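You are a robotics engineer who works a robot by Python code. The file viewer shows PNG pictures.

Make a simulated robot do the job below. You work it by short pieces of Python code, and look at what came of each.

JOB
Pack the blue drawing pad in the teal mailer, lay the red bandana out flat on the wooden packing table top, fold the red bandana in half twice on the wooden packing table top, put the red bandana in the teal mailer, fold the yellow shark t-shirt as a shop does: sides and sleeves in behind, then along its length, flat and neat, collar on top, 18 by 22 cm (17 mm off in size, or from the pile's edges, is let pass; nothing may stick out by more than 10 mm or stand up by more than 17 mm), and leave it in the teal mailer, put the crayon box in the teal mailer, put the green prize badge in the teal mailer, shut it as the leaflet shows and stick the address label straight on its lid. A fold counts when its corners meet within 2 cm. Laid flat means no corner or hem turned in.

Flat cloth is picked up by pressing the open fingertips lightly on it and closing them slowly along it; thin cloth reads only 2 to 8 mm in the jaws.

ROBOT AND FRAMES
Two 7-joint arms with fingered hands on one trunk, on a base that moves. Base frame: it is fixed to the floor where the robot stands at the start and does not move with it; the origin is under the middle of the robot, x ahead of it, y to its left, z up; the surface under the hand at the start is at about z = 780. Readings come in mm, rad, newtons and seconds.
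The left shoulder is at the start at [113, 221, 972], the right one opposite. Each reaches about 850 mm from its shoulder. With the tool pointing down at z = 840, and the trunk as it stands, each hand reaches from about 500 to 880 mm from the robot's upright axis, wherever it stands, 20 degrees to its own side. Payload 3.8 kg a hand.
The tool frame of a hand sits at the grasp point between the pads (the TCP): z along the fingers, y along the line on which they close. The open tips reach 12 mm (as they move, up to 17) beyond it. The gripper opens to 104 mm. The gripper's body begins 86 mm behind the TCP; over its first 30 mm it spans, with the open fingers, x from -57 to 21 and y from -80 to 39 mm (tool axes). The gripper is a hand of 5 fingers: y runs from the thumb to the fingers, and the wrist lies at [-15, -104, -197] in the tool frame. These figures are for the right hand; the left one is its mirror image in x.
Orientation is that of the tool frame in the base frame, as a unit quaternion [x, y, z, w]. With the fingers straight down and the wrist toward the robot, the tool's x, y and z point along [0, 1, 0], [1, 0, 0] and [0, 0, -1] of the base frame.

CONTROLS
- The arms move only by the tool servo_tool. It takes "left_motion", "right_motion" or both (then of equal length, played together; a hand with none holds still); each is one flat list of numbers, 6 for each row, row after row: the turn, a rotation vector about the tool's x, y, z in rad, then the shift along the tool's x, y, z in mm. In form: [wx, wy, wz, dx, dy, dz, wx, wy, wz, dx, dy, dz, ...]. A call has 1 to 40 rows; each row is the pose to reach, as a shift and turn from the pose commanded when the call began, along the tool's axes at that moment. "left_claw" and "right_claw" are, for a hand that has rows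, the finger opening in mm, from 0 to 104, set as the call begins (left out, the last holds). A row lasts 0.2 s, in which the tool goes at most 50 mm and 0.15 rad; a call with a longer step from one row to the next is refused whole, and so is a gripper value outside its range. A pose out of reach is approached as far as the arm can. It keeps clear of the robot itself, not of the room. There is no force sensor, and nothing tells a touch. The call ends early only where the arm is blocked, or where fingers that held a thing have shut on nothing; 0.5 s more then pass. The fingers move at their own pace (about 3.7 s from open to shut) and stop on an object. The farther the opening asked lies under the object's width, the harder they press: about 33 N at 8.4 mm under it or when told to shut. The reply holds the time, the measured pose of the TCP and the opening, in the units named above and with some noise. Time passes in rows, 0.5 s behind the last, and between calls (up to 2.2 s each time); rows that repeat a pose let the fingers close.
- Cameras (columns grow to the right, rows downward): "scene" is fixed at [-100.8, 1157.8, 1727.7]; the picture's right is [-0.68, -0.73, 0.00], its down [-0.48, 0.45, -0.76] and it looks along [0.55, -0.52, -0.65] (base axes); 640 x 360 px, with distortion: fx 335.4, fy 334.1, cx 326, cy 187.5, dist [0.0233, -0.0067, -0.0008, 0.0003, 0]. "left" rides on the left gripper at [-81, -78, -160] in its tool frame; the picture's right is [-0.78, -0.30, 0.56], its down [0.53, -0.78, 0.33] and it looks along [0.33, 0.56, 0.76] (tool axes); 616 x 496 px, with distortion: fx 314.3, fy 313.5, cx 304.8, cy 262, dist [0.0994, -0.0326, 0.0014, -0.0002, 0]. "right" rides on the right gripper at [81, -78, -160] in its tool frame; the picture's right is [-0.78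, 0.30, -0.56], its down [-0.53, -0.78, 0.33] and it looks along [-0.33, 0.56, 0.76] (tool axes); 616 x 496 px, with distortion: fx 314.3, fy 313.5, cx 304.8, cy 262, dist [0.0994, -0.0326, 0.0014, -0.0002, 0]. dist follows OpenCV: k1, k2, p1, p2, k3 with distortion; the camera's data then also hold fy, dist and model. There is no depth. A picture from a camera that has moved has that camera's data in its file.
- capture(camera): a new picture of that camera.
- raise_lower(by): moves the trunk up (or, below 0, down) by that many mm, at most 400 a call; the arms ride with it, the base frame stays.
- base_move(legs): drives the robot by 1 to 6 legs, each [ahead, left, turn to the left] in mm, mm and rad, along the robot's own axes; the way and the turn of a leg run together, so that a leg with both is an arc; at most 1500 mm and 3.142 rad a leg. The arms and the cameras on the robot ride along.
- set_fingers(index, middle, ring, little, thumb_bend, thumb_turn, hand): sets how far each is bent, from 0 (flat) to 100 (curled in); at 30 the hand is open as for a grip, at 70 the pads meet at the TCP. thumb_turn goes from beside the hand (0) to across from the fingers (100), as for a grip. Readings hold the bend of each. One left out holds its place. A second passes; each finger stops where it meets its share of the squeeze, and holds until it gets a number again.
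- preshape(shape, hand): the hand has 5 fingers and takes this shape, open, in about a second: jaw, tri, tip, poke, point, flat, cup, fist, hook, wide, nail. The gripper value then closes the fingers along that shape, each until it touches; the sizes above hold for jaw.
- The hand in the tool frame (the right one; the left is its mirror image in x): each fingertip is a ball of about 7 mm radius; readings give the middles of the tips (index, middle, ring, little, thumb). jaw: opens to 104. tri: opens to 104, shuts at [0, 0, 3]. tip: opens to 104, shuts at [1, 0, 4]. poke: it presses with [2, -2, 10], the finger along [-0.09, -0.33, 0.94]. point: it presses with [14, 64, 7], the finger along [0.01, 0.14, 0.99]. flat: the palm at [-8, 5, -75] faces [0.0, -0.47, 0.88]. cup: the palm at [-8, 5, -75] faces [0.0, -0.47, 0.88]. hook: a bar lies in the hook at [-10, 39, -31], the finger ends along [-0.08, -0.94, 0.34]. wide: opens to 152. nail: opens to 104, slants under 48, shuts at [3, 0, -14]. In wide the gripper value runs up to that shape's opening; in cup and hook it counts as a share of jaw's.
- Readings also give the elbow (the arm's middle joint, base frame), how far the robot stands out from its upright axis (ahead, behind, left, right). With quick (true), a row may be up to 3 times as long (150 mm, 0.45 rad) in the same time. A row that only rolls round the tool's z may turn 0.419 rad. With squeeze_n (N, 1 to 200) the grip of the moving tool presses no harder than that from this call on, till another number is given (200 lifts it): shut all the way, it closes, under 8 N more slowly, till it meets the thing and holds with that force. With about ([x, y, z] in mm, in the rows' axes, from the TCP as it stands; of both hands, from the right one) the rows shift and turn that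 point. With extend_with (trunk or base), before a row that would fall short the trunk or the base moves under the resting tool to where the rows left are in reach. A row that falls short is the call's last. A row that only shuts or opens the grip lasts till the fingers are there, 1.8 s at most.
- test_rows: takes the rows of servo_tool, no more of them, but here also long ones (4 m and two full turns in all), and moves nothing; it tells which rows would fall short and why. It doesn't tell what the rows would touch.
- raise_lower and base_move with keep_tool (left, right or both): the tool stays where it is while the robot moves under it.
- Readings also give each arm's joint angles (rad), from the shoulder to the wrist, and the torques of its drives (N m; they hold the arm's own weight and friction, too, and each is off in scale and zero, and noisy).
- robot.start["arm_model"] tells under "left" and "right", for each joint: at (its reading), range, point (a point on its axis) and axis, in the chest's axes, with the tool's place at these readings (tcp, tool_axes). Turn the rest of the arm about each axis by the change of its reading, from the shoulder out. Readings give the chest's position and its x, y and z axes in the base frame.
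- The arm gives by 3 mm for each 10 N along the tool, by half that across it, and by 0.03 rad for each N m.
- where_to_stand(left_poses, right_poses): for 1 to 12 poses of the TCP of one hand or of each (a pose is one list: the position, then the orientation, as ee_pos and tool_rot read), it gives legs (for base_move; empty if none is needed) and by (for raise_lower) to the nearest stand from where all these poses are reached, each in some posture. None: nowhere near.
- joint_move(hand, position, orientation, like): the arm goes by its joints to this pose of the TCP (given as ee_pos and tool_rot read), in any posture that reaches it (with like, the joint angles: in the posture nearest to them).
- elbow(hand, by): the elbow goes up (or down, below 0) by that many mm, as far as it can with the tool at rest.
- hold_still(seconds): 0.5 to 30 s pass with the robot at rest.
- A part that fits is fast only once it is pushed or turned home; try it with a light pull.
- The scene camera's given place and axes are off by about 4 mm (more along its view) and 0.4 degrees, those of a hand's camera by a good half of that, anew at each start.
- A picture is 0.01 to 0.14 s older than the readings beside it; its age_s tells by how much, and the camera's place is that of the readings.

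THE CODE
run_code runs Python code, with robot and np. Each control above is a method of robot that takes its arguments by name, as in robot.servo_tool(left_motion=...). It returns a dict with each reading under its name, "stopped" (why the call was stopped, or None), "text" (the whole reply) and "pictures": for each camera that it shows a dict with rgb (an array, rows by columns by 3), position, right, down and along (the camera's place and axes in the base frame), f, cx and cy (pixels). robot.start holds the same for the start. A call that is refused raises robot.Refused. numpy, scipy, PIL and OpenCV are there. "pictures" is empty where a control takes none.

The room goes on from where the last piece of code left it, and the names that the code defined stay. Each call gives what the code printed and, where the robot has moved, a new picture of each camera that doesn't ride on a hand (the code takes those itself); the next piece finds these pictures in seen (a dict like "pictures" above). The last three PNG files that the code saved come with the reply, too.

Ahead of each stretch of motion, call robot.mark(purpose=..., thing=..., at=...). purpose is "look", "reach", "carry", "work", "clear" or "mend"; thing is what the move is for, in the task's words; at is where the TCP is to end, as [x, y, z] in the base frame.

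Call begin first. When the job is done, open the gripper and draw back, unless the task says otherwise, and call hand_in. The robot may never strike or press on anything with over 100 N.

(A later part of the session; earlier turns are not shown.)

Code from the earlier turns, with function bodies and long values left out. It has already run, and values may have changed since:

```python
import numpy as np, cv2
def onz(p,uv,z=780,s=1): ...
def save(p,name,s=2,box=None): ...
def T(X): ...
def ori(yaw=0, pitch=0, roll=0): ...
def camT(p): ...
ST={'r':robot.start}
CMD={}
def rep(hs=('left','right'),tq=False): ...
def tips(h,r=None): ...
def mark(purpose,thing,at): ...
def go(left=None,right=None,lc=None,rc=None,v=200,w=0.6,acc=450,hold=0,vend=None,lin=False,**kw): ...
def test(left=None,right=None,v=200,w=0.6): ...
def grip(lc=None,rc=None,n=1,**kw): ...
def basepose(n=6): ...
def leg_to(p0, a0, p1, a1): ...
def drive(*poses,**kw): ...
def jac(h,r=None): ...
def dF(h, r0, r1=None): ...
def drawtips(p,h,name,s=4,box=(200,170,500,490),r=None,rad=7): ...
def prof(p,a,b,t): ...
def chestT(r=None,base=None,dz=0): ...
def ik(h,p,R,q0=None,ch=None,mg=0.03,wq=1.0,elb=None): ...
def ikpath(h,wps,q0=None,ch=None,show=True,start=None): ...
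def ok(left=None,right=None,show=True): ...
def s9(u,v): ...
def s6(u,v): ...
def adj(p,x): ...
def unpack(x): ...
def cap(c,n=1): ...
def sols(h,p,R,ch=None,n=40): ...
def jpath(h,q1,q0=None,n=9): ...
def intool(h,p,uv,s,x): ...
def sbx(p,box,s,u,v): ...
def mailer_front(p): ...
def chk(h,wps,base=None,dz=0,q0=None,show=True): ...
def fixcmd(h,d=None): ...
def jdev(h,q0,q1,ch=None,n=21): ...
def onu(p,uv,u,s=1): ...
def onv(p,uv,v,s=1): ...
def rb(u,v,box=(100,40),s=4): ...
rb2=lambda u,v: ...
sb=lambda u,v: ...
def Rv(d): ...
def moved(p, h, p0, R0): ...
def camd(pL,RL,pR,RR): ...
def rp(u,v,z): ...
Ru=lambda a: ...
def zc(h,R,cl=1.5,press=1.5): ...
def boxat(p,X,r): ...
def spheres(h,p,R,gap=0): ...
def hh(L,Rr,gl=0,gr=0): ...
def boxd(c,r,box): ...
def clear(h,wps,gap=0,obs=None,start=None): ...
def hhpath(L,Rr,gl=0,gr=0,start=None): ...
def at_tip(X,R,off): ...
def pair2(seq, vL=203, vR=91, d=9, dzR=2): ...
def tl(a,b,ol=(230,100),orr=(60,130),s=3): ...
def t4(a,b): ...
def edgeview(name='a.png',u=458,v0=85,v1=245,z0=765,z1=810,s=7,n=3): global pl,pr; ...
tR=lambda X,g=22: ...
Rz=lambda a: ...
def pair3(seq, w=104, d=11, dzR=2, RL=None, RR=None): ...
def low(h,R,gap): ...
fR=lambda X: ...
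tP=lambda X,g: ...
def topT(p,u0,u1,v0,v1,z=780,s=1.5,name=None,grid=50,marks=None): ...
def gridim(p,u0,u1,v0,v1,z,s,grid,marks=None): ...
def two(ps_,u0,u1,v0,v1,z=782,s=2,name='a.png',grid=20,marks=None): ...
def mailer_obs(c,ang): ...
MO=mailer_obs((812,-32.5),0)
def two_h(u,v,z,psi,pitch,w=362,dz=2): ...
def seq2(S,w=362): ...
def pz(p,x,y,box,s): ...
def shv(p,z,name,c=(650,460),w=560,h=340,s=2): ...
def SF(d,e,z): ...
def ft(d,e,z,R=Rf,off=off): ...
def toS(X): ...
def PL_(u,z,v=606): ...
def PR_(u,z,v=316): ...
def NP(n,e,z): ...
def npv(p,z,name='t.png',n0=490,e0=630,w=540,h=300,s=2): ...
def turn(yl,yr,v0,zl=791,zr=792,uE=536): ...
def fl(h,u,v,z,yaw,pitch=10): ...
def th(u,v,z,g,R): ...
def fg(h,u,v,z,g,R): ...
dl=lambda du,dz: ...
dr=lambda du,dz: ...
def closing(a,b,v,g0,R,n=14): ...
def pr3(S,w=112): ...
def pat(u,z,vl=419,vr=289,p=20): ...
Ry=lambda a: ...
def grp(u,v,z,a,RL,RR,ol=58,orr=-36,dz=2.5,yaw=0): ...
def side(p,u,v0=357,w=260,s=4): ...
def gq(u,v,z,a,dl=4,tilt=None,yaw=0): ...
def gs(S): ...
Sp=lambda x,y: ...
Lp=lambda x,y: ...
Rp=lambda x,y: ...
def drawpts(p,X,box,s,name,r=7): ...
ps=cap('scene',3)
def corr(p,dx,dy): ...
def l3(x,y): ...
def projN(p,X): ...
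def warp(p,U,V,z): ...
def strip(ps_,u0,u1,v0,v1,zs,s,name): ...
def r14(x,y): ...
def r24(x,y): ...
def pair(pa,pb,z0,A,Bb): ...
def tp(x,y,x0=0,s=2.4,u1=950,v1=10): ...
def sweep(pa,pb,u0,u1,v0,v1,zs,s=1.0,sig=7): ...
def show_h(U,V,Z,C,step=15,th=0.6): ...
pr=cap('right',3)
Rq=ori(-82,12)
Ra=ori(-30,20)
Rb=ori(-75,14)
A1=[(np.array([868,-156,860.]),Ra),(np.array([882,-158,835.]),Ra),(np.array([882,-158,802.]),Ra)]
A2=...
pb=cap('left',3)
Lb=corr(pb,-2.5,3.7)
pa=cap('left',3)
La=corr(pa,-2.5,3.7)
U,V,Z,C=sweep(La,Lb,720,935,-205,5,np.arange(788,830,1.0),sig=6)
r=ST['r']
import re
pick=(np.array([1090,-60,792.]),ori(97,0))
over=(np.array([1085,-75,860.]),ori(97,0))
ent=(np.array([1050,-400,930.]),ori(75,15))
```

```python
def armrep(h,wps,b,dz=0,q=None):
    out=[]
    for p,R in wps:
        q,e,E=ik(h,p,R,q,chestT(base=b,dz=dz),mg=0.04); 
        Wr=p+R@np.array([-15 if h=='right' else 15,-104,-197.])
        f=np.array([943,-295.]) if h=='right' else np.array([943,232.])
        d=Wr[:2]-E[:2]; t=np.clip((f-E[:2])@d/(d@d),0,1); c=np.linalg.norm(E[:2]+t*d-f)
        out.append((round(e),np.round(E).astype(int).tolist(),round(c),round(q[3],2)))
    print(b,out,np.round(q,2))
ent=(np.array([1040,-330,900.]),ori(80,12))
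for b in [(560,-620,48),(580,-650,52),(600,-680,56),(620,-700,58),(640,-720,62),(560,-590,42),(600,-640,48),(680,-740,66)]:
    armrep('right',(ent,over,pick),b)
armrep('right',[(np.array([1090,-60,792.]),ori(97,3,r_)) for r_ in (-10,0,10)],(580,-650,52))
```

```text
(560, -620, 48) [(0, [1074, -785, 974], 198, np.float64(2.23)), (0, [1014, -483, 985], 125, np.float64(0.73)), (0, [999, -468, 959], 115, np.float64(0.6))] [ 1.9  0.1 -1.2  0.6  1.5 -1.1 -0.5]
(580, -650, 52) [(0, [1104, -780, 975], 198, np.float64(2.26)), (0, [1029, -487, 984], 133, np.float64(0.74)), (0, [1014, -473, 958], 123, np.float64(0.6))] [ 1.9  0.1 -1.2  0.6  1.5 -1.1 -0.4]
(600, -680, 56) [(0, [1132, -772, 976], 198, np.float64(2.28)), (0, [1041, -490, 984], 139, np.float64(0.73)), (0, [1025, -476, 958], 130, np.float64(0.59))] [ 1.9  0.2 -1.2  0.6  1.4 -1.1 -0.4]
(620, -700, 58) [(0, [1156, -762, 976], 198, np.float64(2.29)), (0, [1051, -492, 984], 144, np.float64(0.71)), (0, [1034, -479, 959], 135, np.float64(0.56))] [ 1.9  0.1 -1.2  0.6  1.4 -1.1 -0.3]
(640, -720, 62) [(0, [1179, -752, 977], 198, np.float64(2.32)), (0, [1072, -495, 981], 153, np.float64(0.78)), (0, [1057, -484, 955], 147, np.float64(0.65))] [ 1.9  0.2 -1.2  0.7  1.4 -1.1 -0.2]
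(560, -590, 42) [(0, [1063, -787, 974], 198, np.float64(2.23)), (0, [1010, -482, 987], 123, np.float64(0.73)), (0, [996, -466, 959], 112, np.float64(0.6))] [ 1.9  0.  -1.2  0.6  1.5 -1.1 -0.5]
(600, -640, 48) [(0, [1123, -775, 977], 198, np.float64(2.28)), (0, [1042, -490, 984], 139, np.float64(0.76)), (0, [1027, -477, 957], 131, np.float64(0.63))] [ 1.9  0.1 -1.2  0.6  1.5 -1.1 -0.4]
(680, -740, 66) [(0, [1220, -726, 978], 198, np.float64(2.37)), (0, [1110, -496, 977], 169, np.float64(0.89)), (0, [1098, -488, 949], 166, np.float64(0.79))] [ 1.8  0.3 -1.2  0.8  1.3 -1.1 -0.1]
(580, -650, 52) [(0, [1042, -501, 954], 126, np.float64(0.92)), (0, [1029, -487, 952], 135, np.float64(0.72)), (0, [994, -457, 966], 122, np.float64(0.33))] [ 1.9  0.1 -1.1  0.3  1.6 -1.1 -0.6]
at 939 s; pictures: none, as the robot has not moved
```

```python
b0=basepose(); print(b0)
for b in [(520,-660,60),(530,-650,60)]:
    armrep('right',((np.array([1078,-310,960.]),ori(75,30)),(np.array([1080,-200,900.]),ori(88,14)),over,pick),b)
def rel(b,p): 
    a=np.radians(b[2]); d=np.array(p[:2])-b[:2]; return np.array([d[0]*np.cos(a)+d[1]*np.sin(a),-d[0]*np.sin(a)+d[1]*np.cos(a)])
def ab(b,r_): 
    a=np.radians(b[2]); return np.array([b[0]+r_[0]*np.cos(a)-r_[1]*np.sin(a),b[1]+r_[0]*np.sin(a)+r_[1]*np.cos(a)])
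def arcs(bs,n=4):
    out=[np.array(bs[0],float)]
    for A,B_ in zip(bs[:-1],bs[1:]):
        A=np.array(A,float);B_=np.array(B_,float); th_=np.radians(B_[2]-A[2]); d=rel(A,B_)
        def Vm(t): return np.eye(2) if abs(t)<1e-6 else np.array([[np.sin(t),-(1-np.cos(t))],[1-np.cos(t),np.sin(t)]])/t
        w=np.linalg.solve(Vm(th_),d)
        for i in range(1,n+1):
            s=i/n; out.append(np.r_[ab(A,Vm(th_*s)@w*s),A[2]+np.degrees(th_*s)])
    return out
bb=np.array([108.2,-112.4,0.2])
rl,rr=rel(bb,CMD['left'][0]),rel(bb,CMD['right'][0])
for b in arcs([bb,(230,-640,25),(525,-655,60)]): print(np.round(b),'L',np.round(ab(b,rl)),'R',np.round(ab(b,rr)),'leg',np.round(rel(b,(549,-226))))
```

```text
(array([ 108.2, -112.5]), np.float64(0.003076722397003684))
(520, -660, 60) [(0, [1024, -811, 984], 225, np.float64(2.17)), (0, [1060, -662, 967], 156, np.float64(1.65)), (0, [981, -471, 991], 106, np.float64(0.61)), (0, [960, -450, 967], 89, np.float64(0.42))] [ 1.9  0.3 -1.2  0.4  1.6 -1.1 -0.6]
(530, -650, 60) [(0, [1028, -812, 986], 225, np.float64(2.22)), (0, [1070, -663, 968], 156, np.float64(1.71)), (0, [1008, -480, 984], 122, np.float64(0.79)), (0, [996, -466, 958], 112, np.float64(0.68))] [ 1.9  0.4 -1.2  0.7  1.6 -1.1 -0.5]
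[ 108. -112.    0.] L [765. -30.] R [ 690. -420.] leg [ 440. -115.]
[ 117. -248.    6.] L [761. -96.] R [ 729. -491.] leg [432. -26.]
[ 140. -383.   13.] L [ 764. -161.] R [ 775. -558.] leg [433.  64.]
[ 178. -514.   19.] L [ 774. -226.] R [ 828. -620.] leg [444. 153.]
[ 230. -640.   25.] L [ 792. -290.] R [ 887. -675.] leg [464. 240.]
[ 302. -661.   34.] L [ 804. -229.] R [ 957. -596.] leg [447. 224.]
[ 376. -670.   42.] L [ 807. -167.] R [1014. -506.] leg [427. 211.]
[ 451. -668.   51.] L [ 800. -106.] R [1056. -409.] leg [406. 201.]
[ 525. -655.   60.] L [784. -46.] R [1084. -307.] leg [384. 194.]
at 939 s; pictures: none, as the robot has not moved
```

```python
Rr0=corr(pr,-2,3)
print('table corner',T(onz(Rr0,(497,432),780,2)))
for nm,uv in [('skirt',(85,712)),('skirt',(312,877)),('frame',(337,892)),('door',(355,888)),('door',(480,988)),('leg',(160,818))]: print(nm,T(onz(Rr0,uv,0,2)))
for nm,uv in [('flap tip',(652,113)),('flap knee',(540,278)),('hinge',(368,343))]: print(nm,onu(Rr0,uv,944,2))
```

```text
table corner [1204.5 -290.3  780. ]
skirt [1206.7  -70.4    0. ]
skirt [1199.7 -492.4    0. ]
frame [1203.4 -538.8    0. ]
door [1224.1 -560.1    0. ]
door [1217.2 -826.2    0. ]
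leg [1146.5 -262.2    0. ]
flap tip [ 944.  -288.2 1091.5]
flap knee [ 944.  -288.9  984.9]
hinge [ 944.  -222.   874.9]
at 939 s; pictures: none, as the robot has not moved
```

```python
mark('reach','crayon box',(1090,-60,792))
drive((230,-640,25),(525,-655,60))
rep()
pr=cap('right',3); pl=cap('left',3); Rk=corr(pr,-2,3)
save(pr,'r.png',2); save(pl,'l.png',2)
```

```text
t=944.0 stop=None base [ 528.  -647.7] 60.7 chest z 986.0
  left [777.8 -38.4 951.7] err [0. 0. 0.] ypr [30.6 24.1  0. ] dR 0.0 gap 8.8 elbow [ 296.8 -177.8 1060.9]
  right [1081.1 -296.1  960.9] err [0. 0. 0.] ypr [75.4 30.2 -0. ] dR 0.0 gap 28.6 elbow [1031.4 -797.3  985. ]
at 944 s; pictures: scene, r.png, l.png
```

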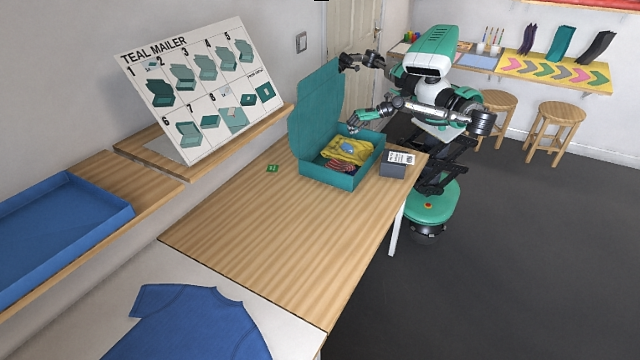

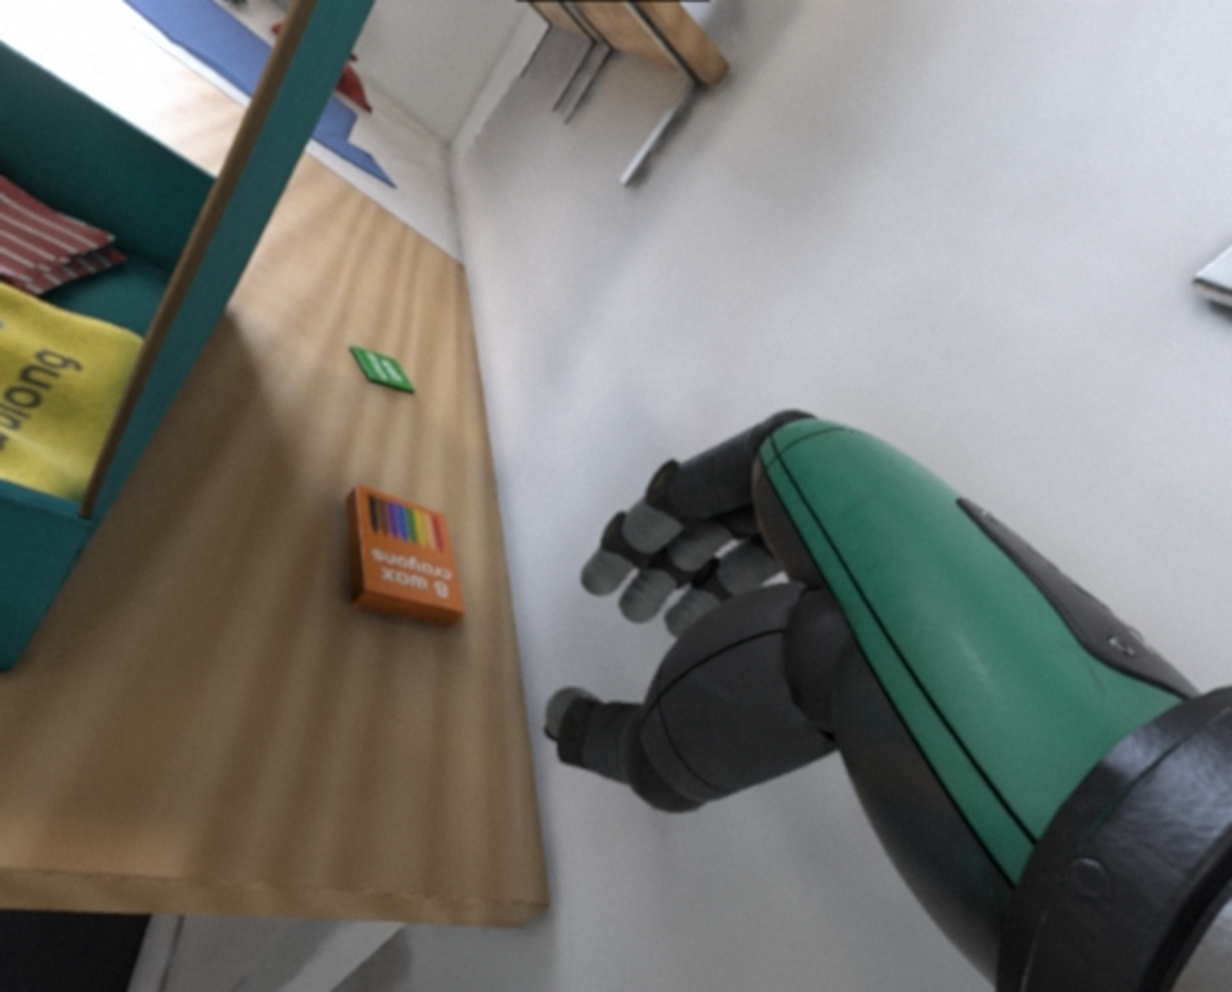

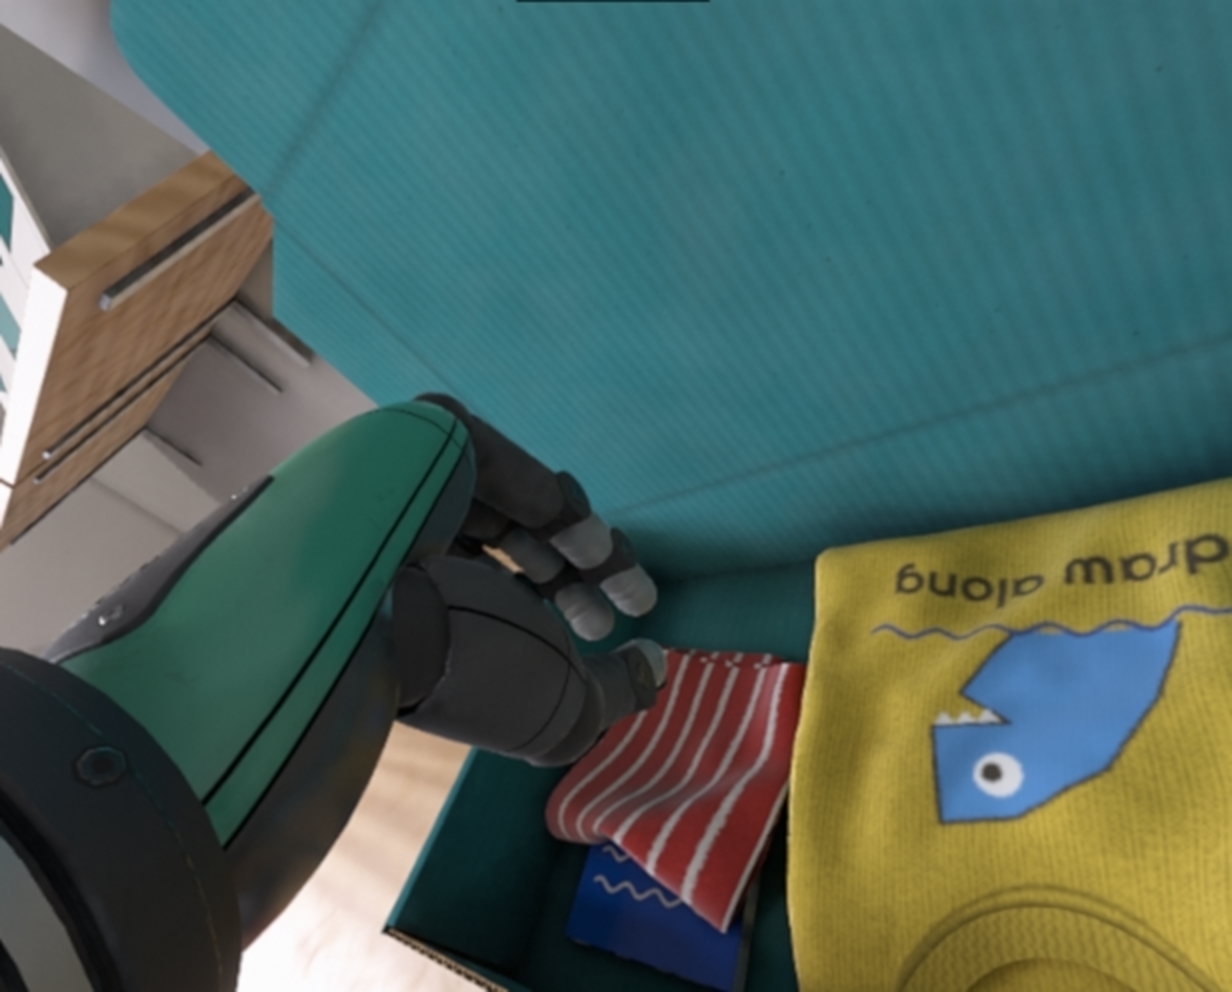

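```python
save(pr,'r.png',8,(160,225,250,325))
two([Rk],1000,1210,-150,240,796,2.4,'a.png',20)
print(camT(Rk)['position'])
print('table corner',T(onz(Rk,(549,905),780,2)), 'box BR bottom',T(onz(Rk,(8,670),780,2)),'BL bottom',T(onz(Rk,(228,305),780,2)))
for uv in [(90,515),(200,240),(300,0),(375,0),(228,305)]: print(uv,onv(Rk,uv,-289,2),onv(Rk,uv,-218,2),onv(Rk,uv,230,2))
```

```text
[ 965.8 -417.8 1057.2]
table corner [1201.2 -283.1  780. ] box BR bottom [ 955.4 -210.8  780. ] BL bottom [954.7 171.7 780. ]
(90, 515) [ 959.3 -289.   938.6] [ 955.8 -218.   873.3] [933.4 230.  461. ]
(200, 240) [ 956.2 -289.  1004.8] [ 950.9 -218.   975.9] [917.6 230.  793.7]
(300, 0) [ 955.6 -289.  1044.6] [ 950.  -218.  1037.7] [914.6 230.  993.9]
(375, 0) [ 963.4 -289.  1051.4] [ 962.  -218.  1048.2] [ 953.6  230.  1028. ]
(228, 305) [ 963.4 -289.   996.6] [ 962.  -218.   963.2] [953.6 230.  752.6]
at 944 s; pictures: r.png, a.png
```

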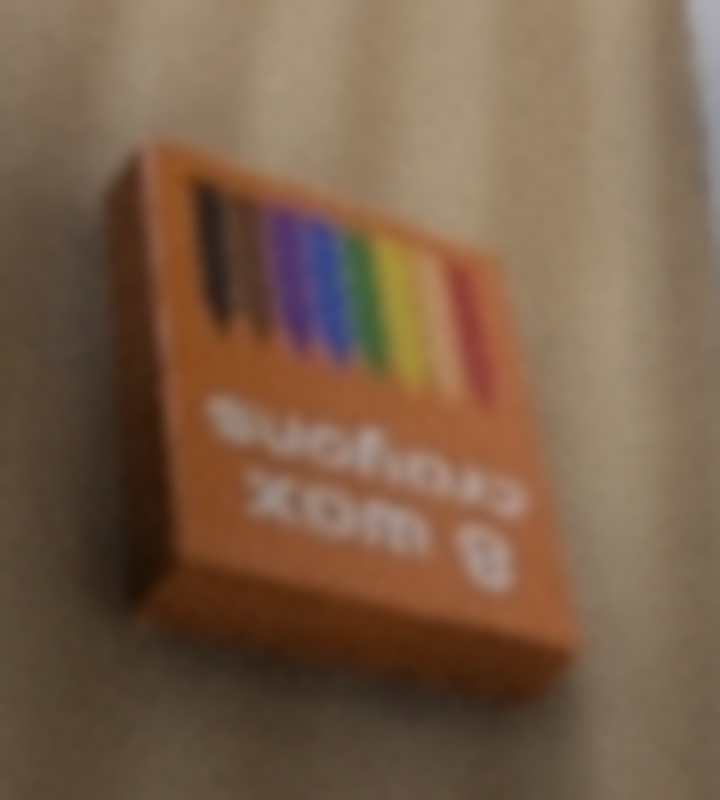

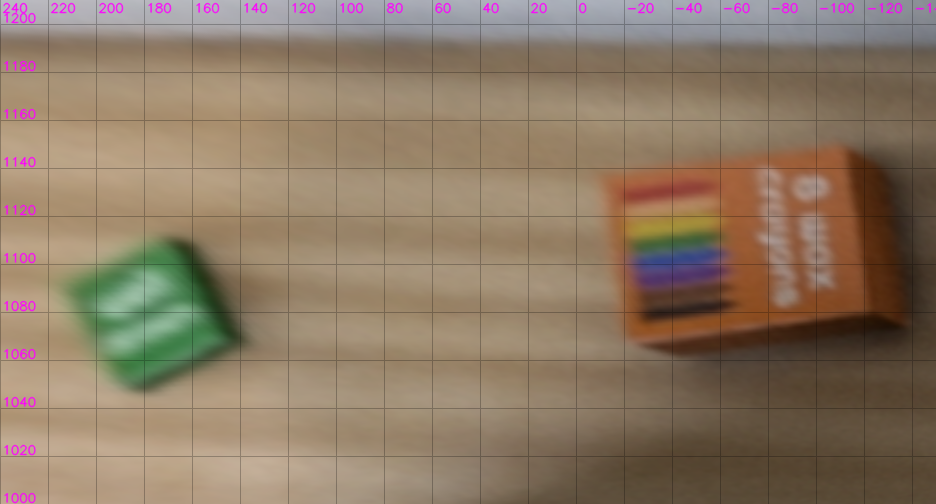

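```python
W=[(np.array([1092,-190,905.]),ori(88,14)),(np.array([1103,-85,850.]),ori(95,3))]
pk=(np.array([1106,-67,792.]),ori(96.5,0))
bnow=(528,-647.7,60.7)
armrep('right',W+[pk],bnow)
MO['back']=(np.array([949.,-30,990]),(6,187.5,210),0); MO['flapR']=((952,-254,980),(8,38,113),0); MO['flapL']=((949,192,980),(6,38,113),0)
WALL={'wall':((1215,0,1000),(18,2000,1000),0)}
print(clear('right',W+[pk],125,{**MO,**WALL})); ok(right=W+[pk])
```

```text
(528, -647.7, 60.7) [(0, [1067, -651, 969], 165, np.float64(1.63)), (0, [1022, -502, 973], 142, np.float64(0.89)), (0, [995, -467, 959], 119, np.float64(0.64))] [ 1.9  0.4 -1.2  0.6  1.6 -1.1 -0.5]
{'front': (333, 0), 'back': (41, 0), 'wl': (195, 13), 'wr': (107, 0), 'flapL': (199, 13), 'flapR': (22, 0), 'wall': (19, 2)}
at 944 s; pictures: scene
```

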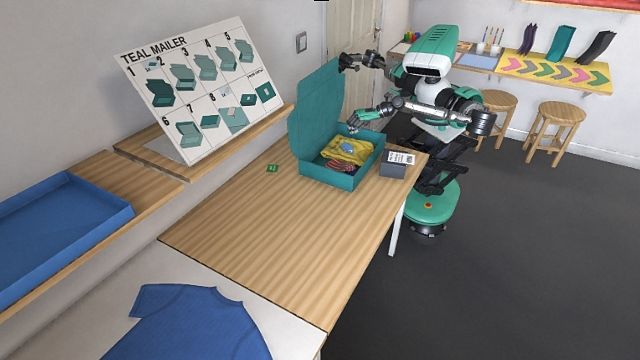

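```python
for uv in [(705,85),(773,152),(846,62)]: print(onu(Rr0,uv,1195,2))
WALL['switch']=((1195,-320,1150),(14,70,70),0)
W=[(np.array([1098,-270,940.]),ori(88,22)),(np.array([1097,-185,900.]),ori(91,13)),(np.array([1103,-85,850.]),ori(95,3))]
c=clear('right',W+[pk],125,{**MO,**WALL}); print(c); armrep('right',W+[pk],bnow)
```

```text
[1195.  -256.2 1155. ]
[1195.  -336.4 1155.9]
[1195.  -337.6 1234.1]
{'front': (333, 0), 'back': (43, 0), 'wl': (195, 13), 'wr': (107, 0), 'flapL': (199, 13), 'flapR': (32, 0), 'wall': (19, 2), 'switch': (18, 2)}
(528, -647.7, 60.7) [(0, [1053, -748, 976], 219, np.float64(1.88)), (0, [1067, -641, 969], 175, np.float64(1.56)), (0, [1022, -502, 975], 143, np.float64(0.89)), (0, [996, -467, 960], 120, np.float64(0.64))] [ 1.9  0.4 -1.3  0.6  1.6 -1.1 -0.5]
at 944 s; pictures: none, as the robot has not moved
```

```python
ST['r']=robot.preshape(shape='wide',hand='right')
go(right=W[:2],rc=126,v=170); rep(('right',)); p1=cap('right',3); K1=corr(p1,-2,3)
go(right=W[2:],v=130); rep(('right',)); p2=cap('right',3); K2=corr(p2,-2,3)
p,R=CMD['right']; print(np.round((tips('right')-p)@R,1))
two([K1,K2],1040,1180,-140,0,797,3.5,'a.png',10); save(p2,'r.png',2)
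```

```text
t=946.8 stop=None base [ 527.8 -647.7] 60.6 chest z 987.0
  right [1097.  -184.6  899.2] err [ 0.   0.4 -0.8] ypr [91.2 12.9 -0.2] dR 0.3 gap 126.1 elbow [1066.2 -639.4  967.1]
t=948.4 stop=None base [ 527.8 -647.7] 60.6 chest z 987.0
  right [1103.   -85.4  849.7] err [-0.  -0.4 -0.3] ypr [95.1  2.9  0.1] dR 0.2 gap 126.1 elbow [1021. -501.  971.]
[[  6.1  68.7  -4. ]
 [-11.5  68.9  -1.9]
 [-26.6  70.9  -6.7]
 [-42.6  66.1 -26.4]
 [  0.3 -70.4  -3.8]]
at 948 s; pictures: scene, a.png, r.png
```

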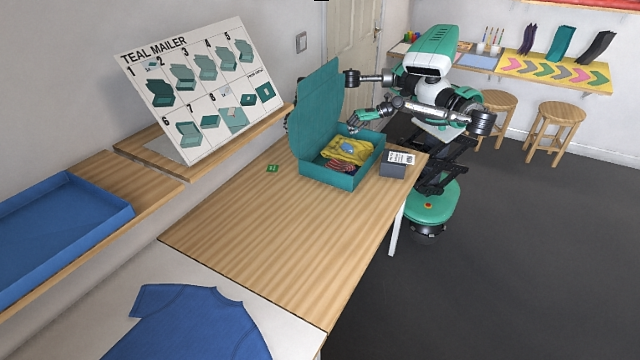

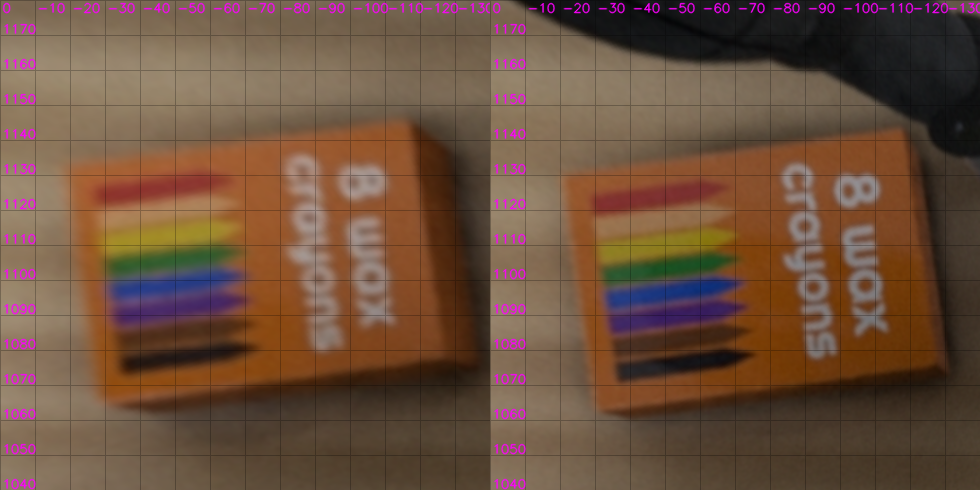

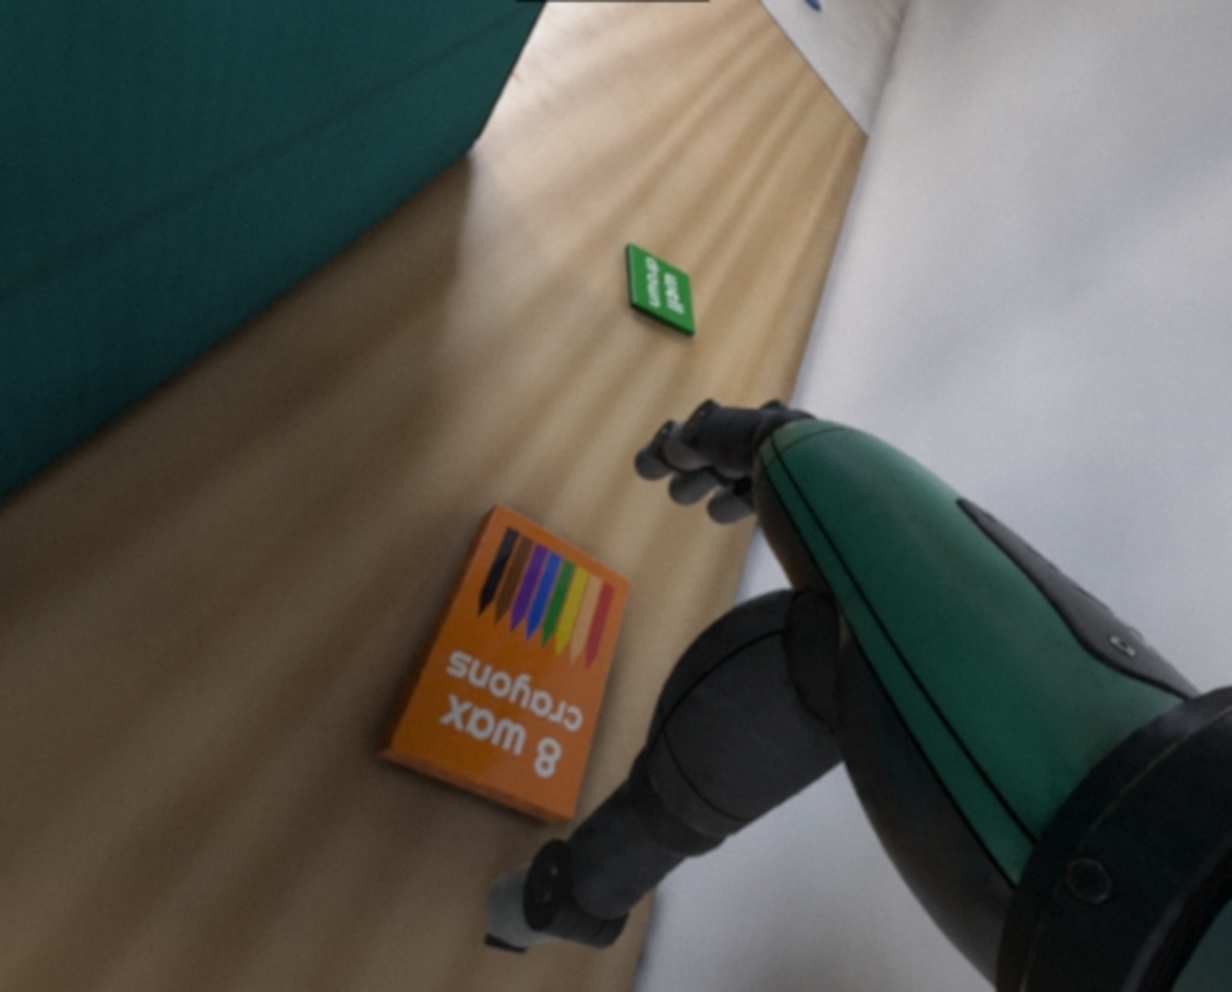

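```python
Rp=ori(97.5,0)
W=[(np.array([1097.5,-76,825.]),Rp),(np.array([1097.5,-75.5,795.5]),Rp)]
mark('reach','crayon box',W[-1][0])
go(right=W,rc=118,v=70); rep(('right',))
grip(rc=80,n=3,squeeze_n=12); rep(('right',)); p,R=CMD['right']; print(np.round((tips('right')-p)@R,1))
p3=cap('right',2); save(p3,'r.png',2)
```

```text
t=950.4 stop=None base [ 527.8 -647.7] 60.6 chest z 985.5
  right [1096.9  -74.7  794.5] err [-0.6  0.8 -1. ] ypr [97.5 -0.1 -0.1] dR 0.2 gap 117.9 elbow [1008.  -482.4  956.1]
t=951.9 stop=None base [ 527.8 -647.7] 60.6 chest z 985.6
  right [1096.6  -74.7  795.2] err [-0.9  0.8 -0.3] ypr [97.5 -0.3 -0.2] dR 0.3 gap 96.7 elbow [1007.5 -481.1  956.1]
[[  6.9  52.4   3.6]
 [-10.3  54.4   4. ]
 [-27.5  53.8   0.4]
 [-41.2  47.8 -14.1]
 [  1.  -56.9   2.5]]
at 952 s; pictures: scene, r.png
```

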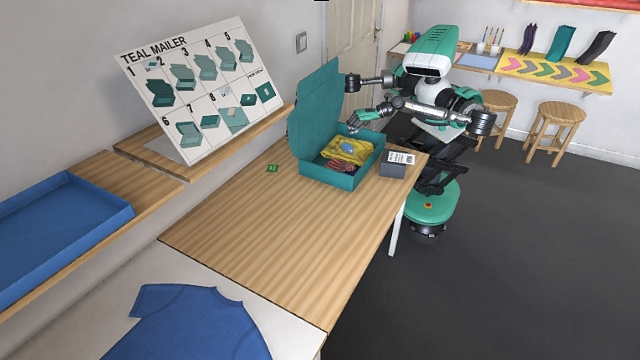

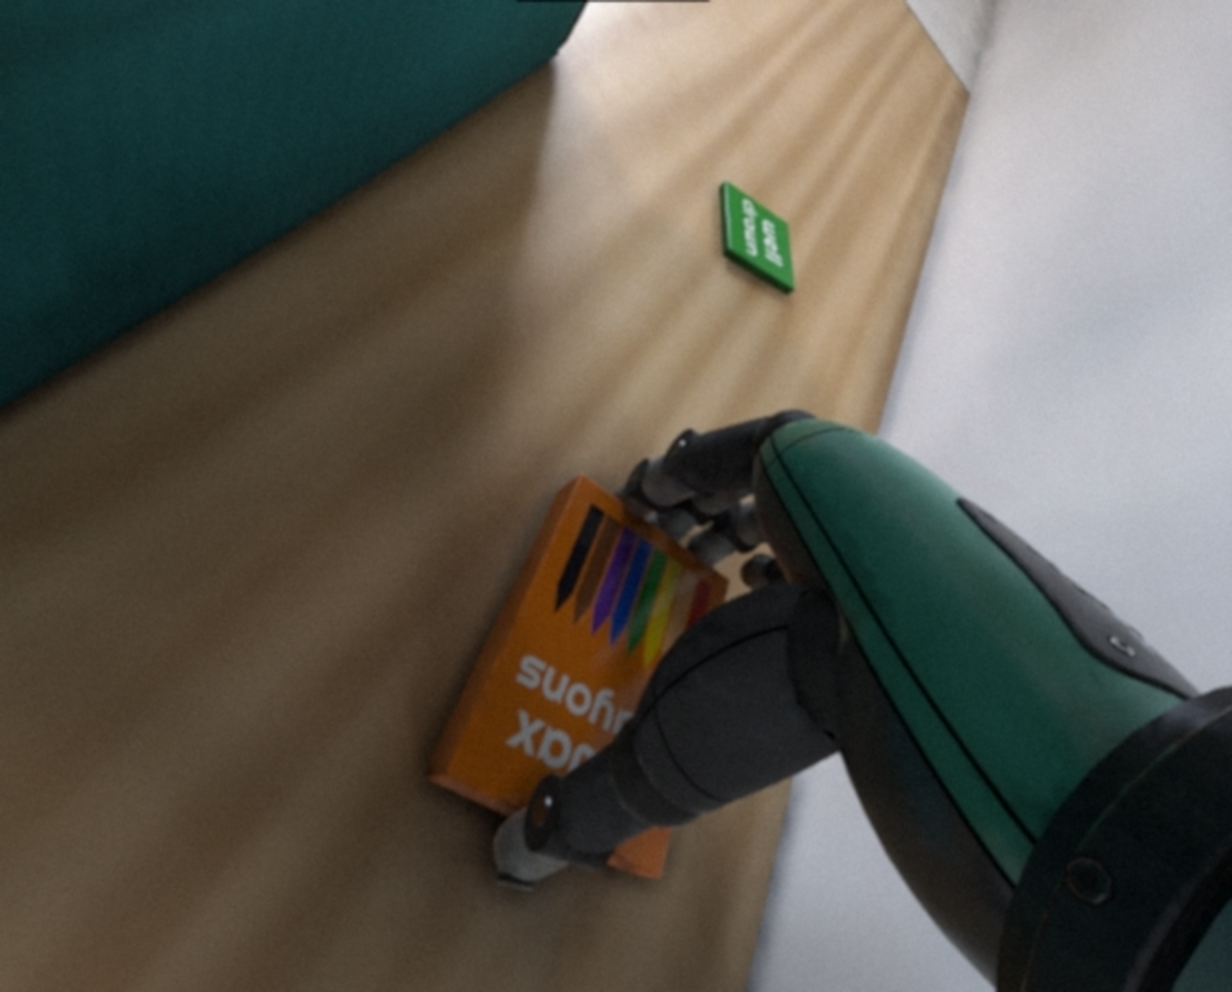

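```python
mark('carry','crayon box',(800,65,820))
go(right=[(np.array([1097.5,-77,820.]),Rp),(np.array([1097,-110,865.]),ori(95,3))],v=80); rep(('right',))
p4=cap('right',2); save(p4,'r.png',2)
K3=corr(p3,-2,3)
two([K2,K3],1030,1130,130,230,790,4.5,'a.png',10)
two([corr(ps,0,0)],1030,1130,130,230,785,4.5,'b.png',10)
```

```text
t=953.6 stop=None base [ 527.8 -647.7] 60.6 chest z 985.9
  right [1096.3 -109.6  864. ] err [-0.7  0.4 -1. ] ypr [94.8  3.1  0.1] dR 0.2 gap 96.7 elbow [1037.7 -530.6  974.1]
at 954 s; pictures: scene, r.png, a.png, b.png
```

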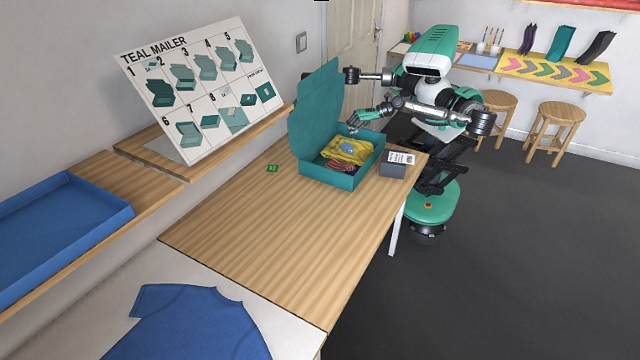

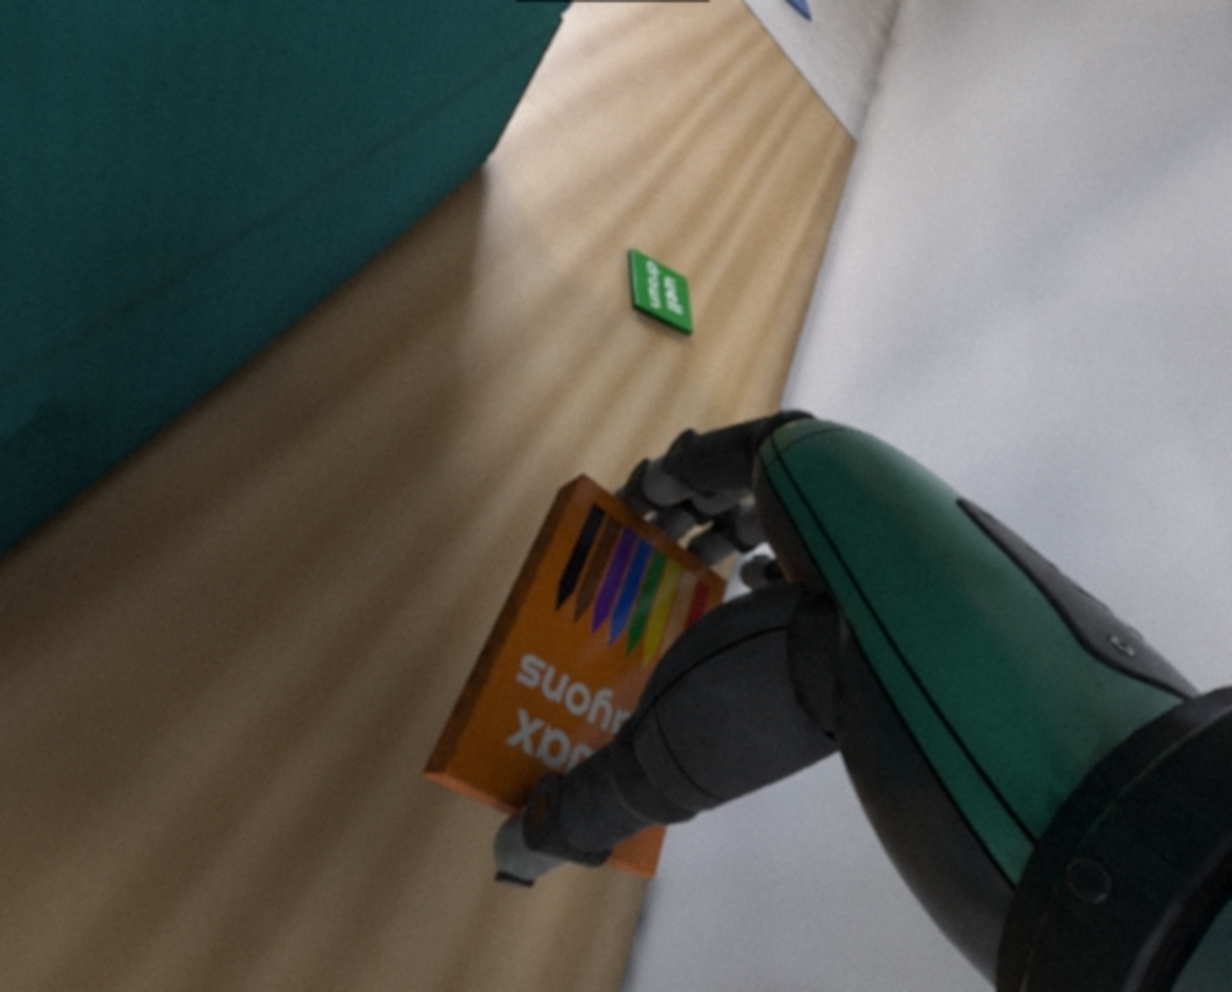

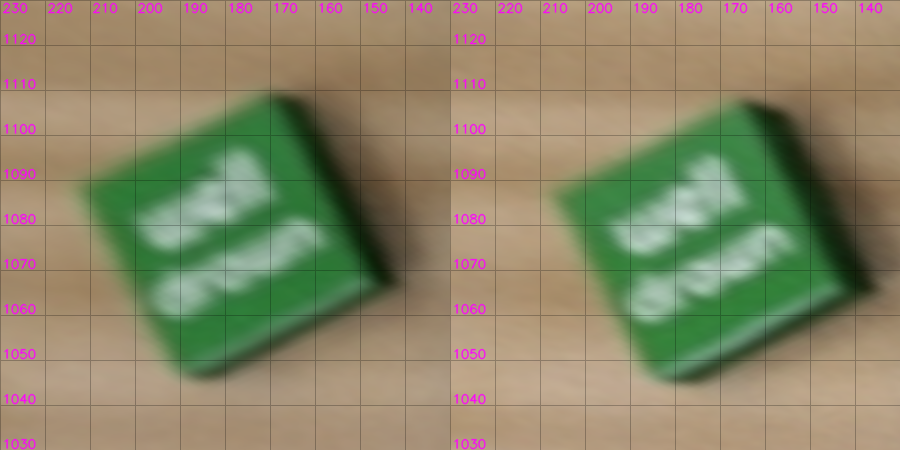

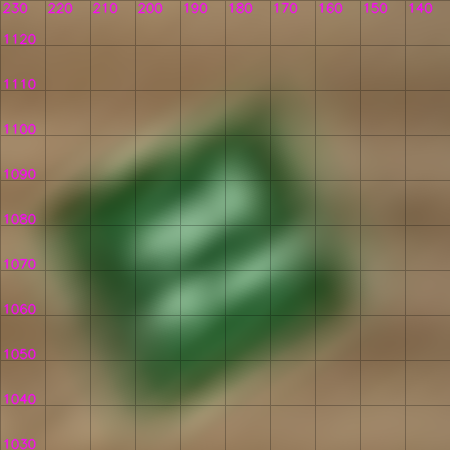

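```python
SHELF={'shelf':((1045,480,1175),(155,242,16),0)}
O={**MO,**WALL,**SHELF}
for yaw,roll in [(-64.5,0),(-64.5,8),(-64.5,-8),(-75,0),(-75,8),(-75,-8),(-85,0),(-85,-8),(-85,8)]:
    R=ori(yaw,0,roll); p=np.array([1077,183,790.])
    c=clear('left',[(p,R)],60,O,start={'left':(p+[0,0,40],R)})
    es=[round(ik('left',p,R,None,chestT(base=b),mg=0.04)[1]) for b in [(215,210,-40),(240,210,-35),(240,230,-45),(260,180,-30)]]
    print(yaw,roll,np.round(p+R@[-81,-78,-160]),{k:c[k] for k in ('flapL','back','shelf','wall')},es)
for b in [(215,210,-40),(240,210,-35),(240,230,-45)]:
    armrep('right',[(np.array([760,40,900.]),ori(5,5)),(np.array([800,65,818.]),ori(5,0))],b)
    armrep('left',[(np.array([900,330,900.]),ori(-55,15)),(np.array([1077,183,790.]),ori(-75,0)),(np.array([880,70,810.]),ori(-60,10))],b)
```

```text
-64.5 0 [970. 219. 950.] {'flapL': (-11, 0), 'back': (37, 0), 'shelf': (97, 2), 'wall': (51, 26)} [0, 0, 0, 0]
-64.5 8 [951. 209. 937.] {'flapL': (-30, 0), 'back': (26, 0), 'shelf': (97, 2), 'wall': (58, 25)} [0, 0, 0, 0]
-64.5 -8 [991. 228. 960.] {'flapL': (10, 0), 'back': (54, 0), 'shelf': (101, 2), 'wall': (43, 26)} [3, 0, 0, 0]
-75 0 [979. 237. 950.] {'flapL': (-1, 0), 'back': (57, 0), 'shelf': (97, 2), 'wall': (57, 26)} [0, 0, 0, 0]
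-75 8 [958. 232. 937.] {'flapL': (-23, 0), 'back': (48, 0), 'shelf': (97, 2), 'wall': (64, 25)} [0, 0, 0, 0]
-75 -8 [1001.  243.  960.] {'flapL': (22, 0), 'back': (71, 0), 'shelf': (101, 2), 'wall': (45, 4)} [20, 8, 0, 1]
-85 0 [990. 254. 950.] {'flapL': (16, 0), 'back': (76, 0), 'shelf': (97, 2), 'wall': (60, 4)} [14, 2, 0, 0]
-85 -8 [1012.  256.  960.] {'flapL': (37, 0), 'back': (88, 0), 'shelf': (101, 2), 'wall': (42, 2)} [36, 24, 9, 16]
-85 8 [968. 252. 937.] {'flapL': (-1, 0), 'back': (69, 0), 'shelf': (97, 2), 'wall': (70, 24)} [0, 0, 0, 0]
(215, 210, -40) [(0, [399, -195, 1008], 432, np.float64(1.49)), (0, [429, -146, 977], 416, np.float64(1.21))] [ 1.9 -0.2 -1.4  1.2  1.1 -1.2  0.7]
(215, 210, -40) [(0, [555, 573, 910], 259, np.float64(1.85)), (0, [737, 319, 978], 67, np.float64(0.32)), (0, [675, 489, 973], 124, np.float64(1.95))] [ 1.9  1.5 -1.5  1.9  1.4 -0.8  0.2]
(240, 210, -35) [(0, [429, -222, 999], 431, np.float64(1.71)), (0, [459, -182, 969], 413, np.float64(1.47))] [ 1.9  0.  -1.4  1.5  1.1 -1.2  0.8]
(240, 210, -35) [(0, [562, 598, 919], 259, np.float64(1.94)), (0, [748, 378, 980], 87, np.float64(0.64)), (0, [697, 500, 975], 124, np.float64(1.99))] [ 2.   1.3 -1.6  2.   1.4 -0.8  0.3]
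(240, 230, -45) [(0, [391, -186, 1008], 432, np.float64(1.52)), (0, [424, -139, 977], 416, np.float64(1.25))] [ 1.9 -0.2 -1.4  1.2  1.2 -1.2  0.6]
(240, 230, -45) [(0, [569, 574, 888], 259, np.float64(1.97)), (0, [755, 400, 980], 94, np.float64(0.85)), (0, [698, 500, 972], 124, np.float64(2.08))] [ 2.   1.6 -1.6  2.1  1.4 -0.8  0.3]
at 954 s; pictures: none, as the robot has not moved
```

```python
W=[(np.array([1094,-200,895.]),ori(91,8)),(np.array([1085,-300,920.]),ori(86,9)),(np.array([1040,-392,935.]),ori(78,9))]
print(clear('right',W,97,{**MO,**WALL})); armrep('right',W,bnow); ok(right=W)
rl,rr=rel(np.array(bnow),CMD['left'][0]),rel(np.array(bnow),W[-1][0])
route=[(230,-640,25),(105,-130,-3),(240,225,-45)]
for b in arcs([bnow]+route): print(np.round(b),'L',np.round(ab(b,rl)),'R',np.round(ab(b,rr)),'leg',np.round(rel(b,(549,-226))))
```

```text
{'front': (346, 0), 'back': (42, 0), 'wl': (243, 13), 'wr': (139, 12), 'flapL': (244, 13), 'flapR': (29, 0), 'wall': (31, 2), 'switch': (19, 2)}
(528, -647.7, 60.7) [(0, [1067, -640, 971], 172, np.float64(1.57)), (0, [1056, -740, 980], 203, np.float64(1.91)), (0, [1013, -829, 985], 246, np.float64(2.27))] [ 2.   1.8 -1.1  2.3  1.7 -1.2  0.3]
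[ 528. -648.   61.] L [778. -38.] R [1040. -392.] leg [378. 188.]
[ 454. -663.   52.] L [ 795. -100.] R [ 999. -490.] leg [402. 196.]
[ 378. -667.   43.] L [ 803. -164.] R [ 944. -581.] leg [425. 207.]
[ 303. -659.   34.] L [ 801. -228.] R [ 875. -662.] leg [446. 222.]
[ 230. -640.   25.] L [ 788. -291.] R [ 795. -731.] leg [464. 240.]
[ 176. -519.   18.] L [ 772. -241.] R [ 725. -679.] leg [446. 163.]
[ 136. -393.   11.] L [ 762. -189.] R [ 662. -618.] leg [437.  85.]
[ 113. -262.    4.] L [ 759. -137.] R [ 607. -550.] leg [438.   6.]
[ 105. -130.   -3.] L [762. -84.] R [ 561. -476.] leg [448. -73.]
[114. -33. -14.] L [ 768. -108.] R [ 499. -456.] leg [468. -86.]
[140.  60. -24.] L [ 769. -132.] R [ 442. -426.] leg [490. -95.]
[182. 147. -34.] L [ 766. -157.] R [ 390. -386.] leg [ 514. -100.]
[240. 225. -45.] L [ 759. -180.] R [ 348. -337.] leg [ 537. -100.]
at 954 s; pictures: scene
```

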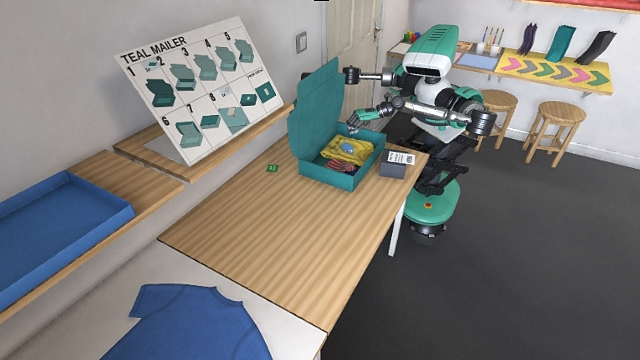

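```python
go(right=W,v=170); rep(('right',))
drive(*route)
rep()
pr=cap('right',2); pl=cap('left',3)
save(pr,'r.png',1); save(pl,'l.png',2)
```

```text
t=956.2 stop=None base [ 527.8 -647.7] 60.6 chest z 985.1
  right [1039.3 -390.8  934.7] err [-0.7  1.2 -0.3] ypr [78.1  9.1  0.2] dR 0.3 gap 93.0 elbow [1011.6 -829.8  987.9]
t=963.7 stop=None base [232.4 222. ] -44.6 chest z 985.2
  left [ 756.5 -183.5  950.9] err [0. 0. 0.] ypr [-74.7  24.1  -0. ] dR 0.0 gap 8.8 elbow [ 748.9  317.1 1060. ]
  right [ 348.3 -342.4  934.1] err [0. 0. 0.] ypr [-27.2   8.9   0. ] dR 0.0 gap 92.3 elbow [ -67.4 -201.   987.8]
at 964 s; pictures: scene, r.png, l.png
```

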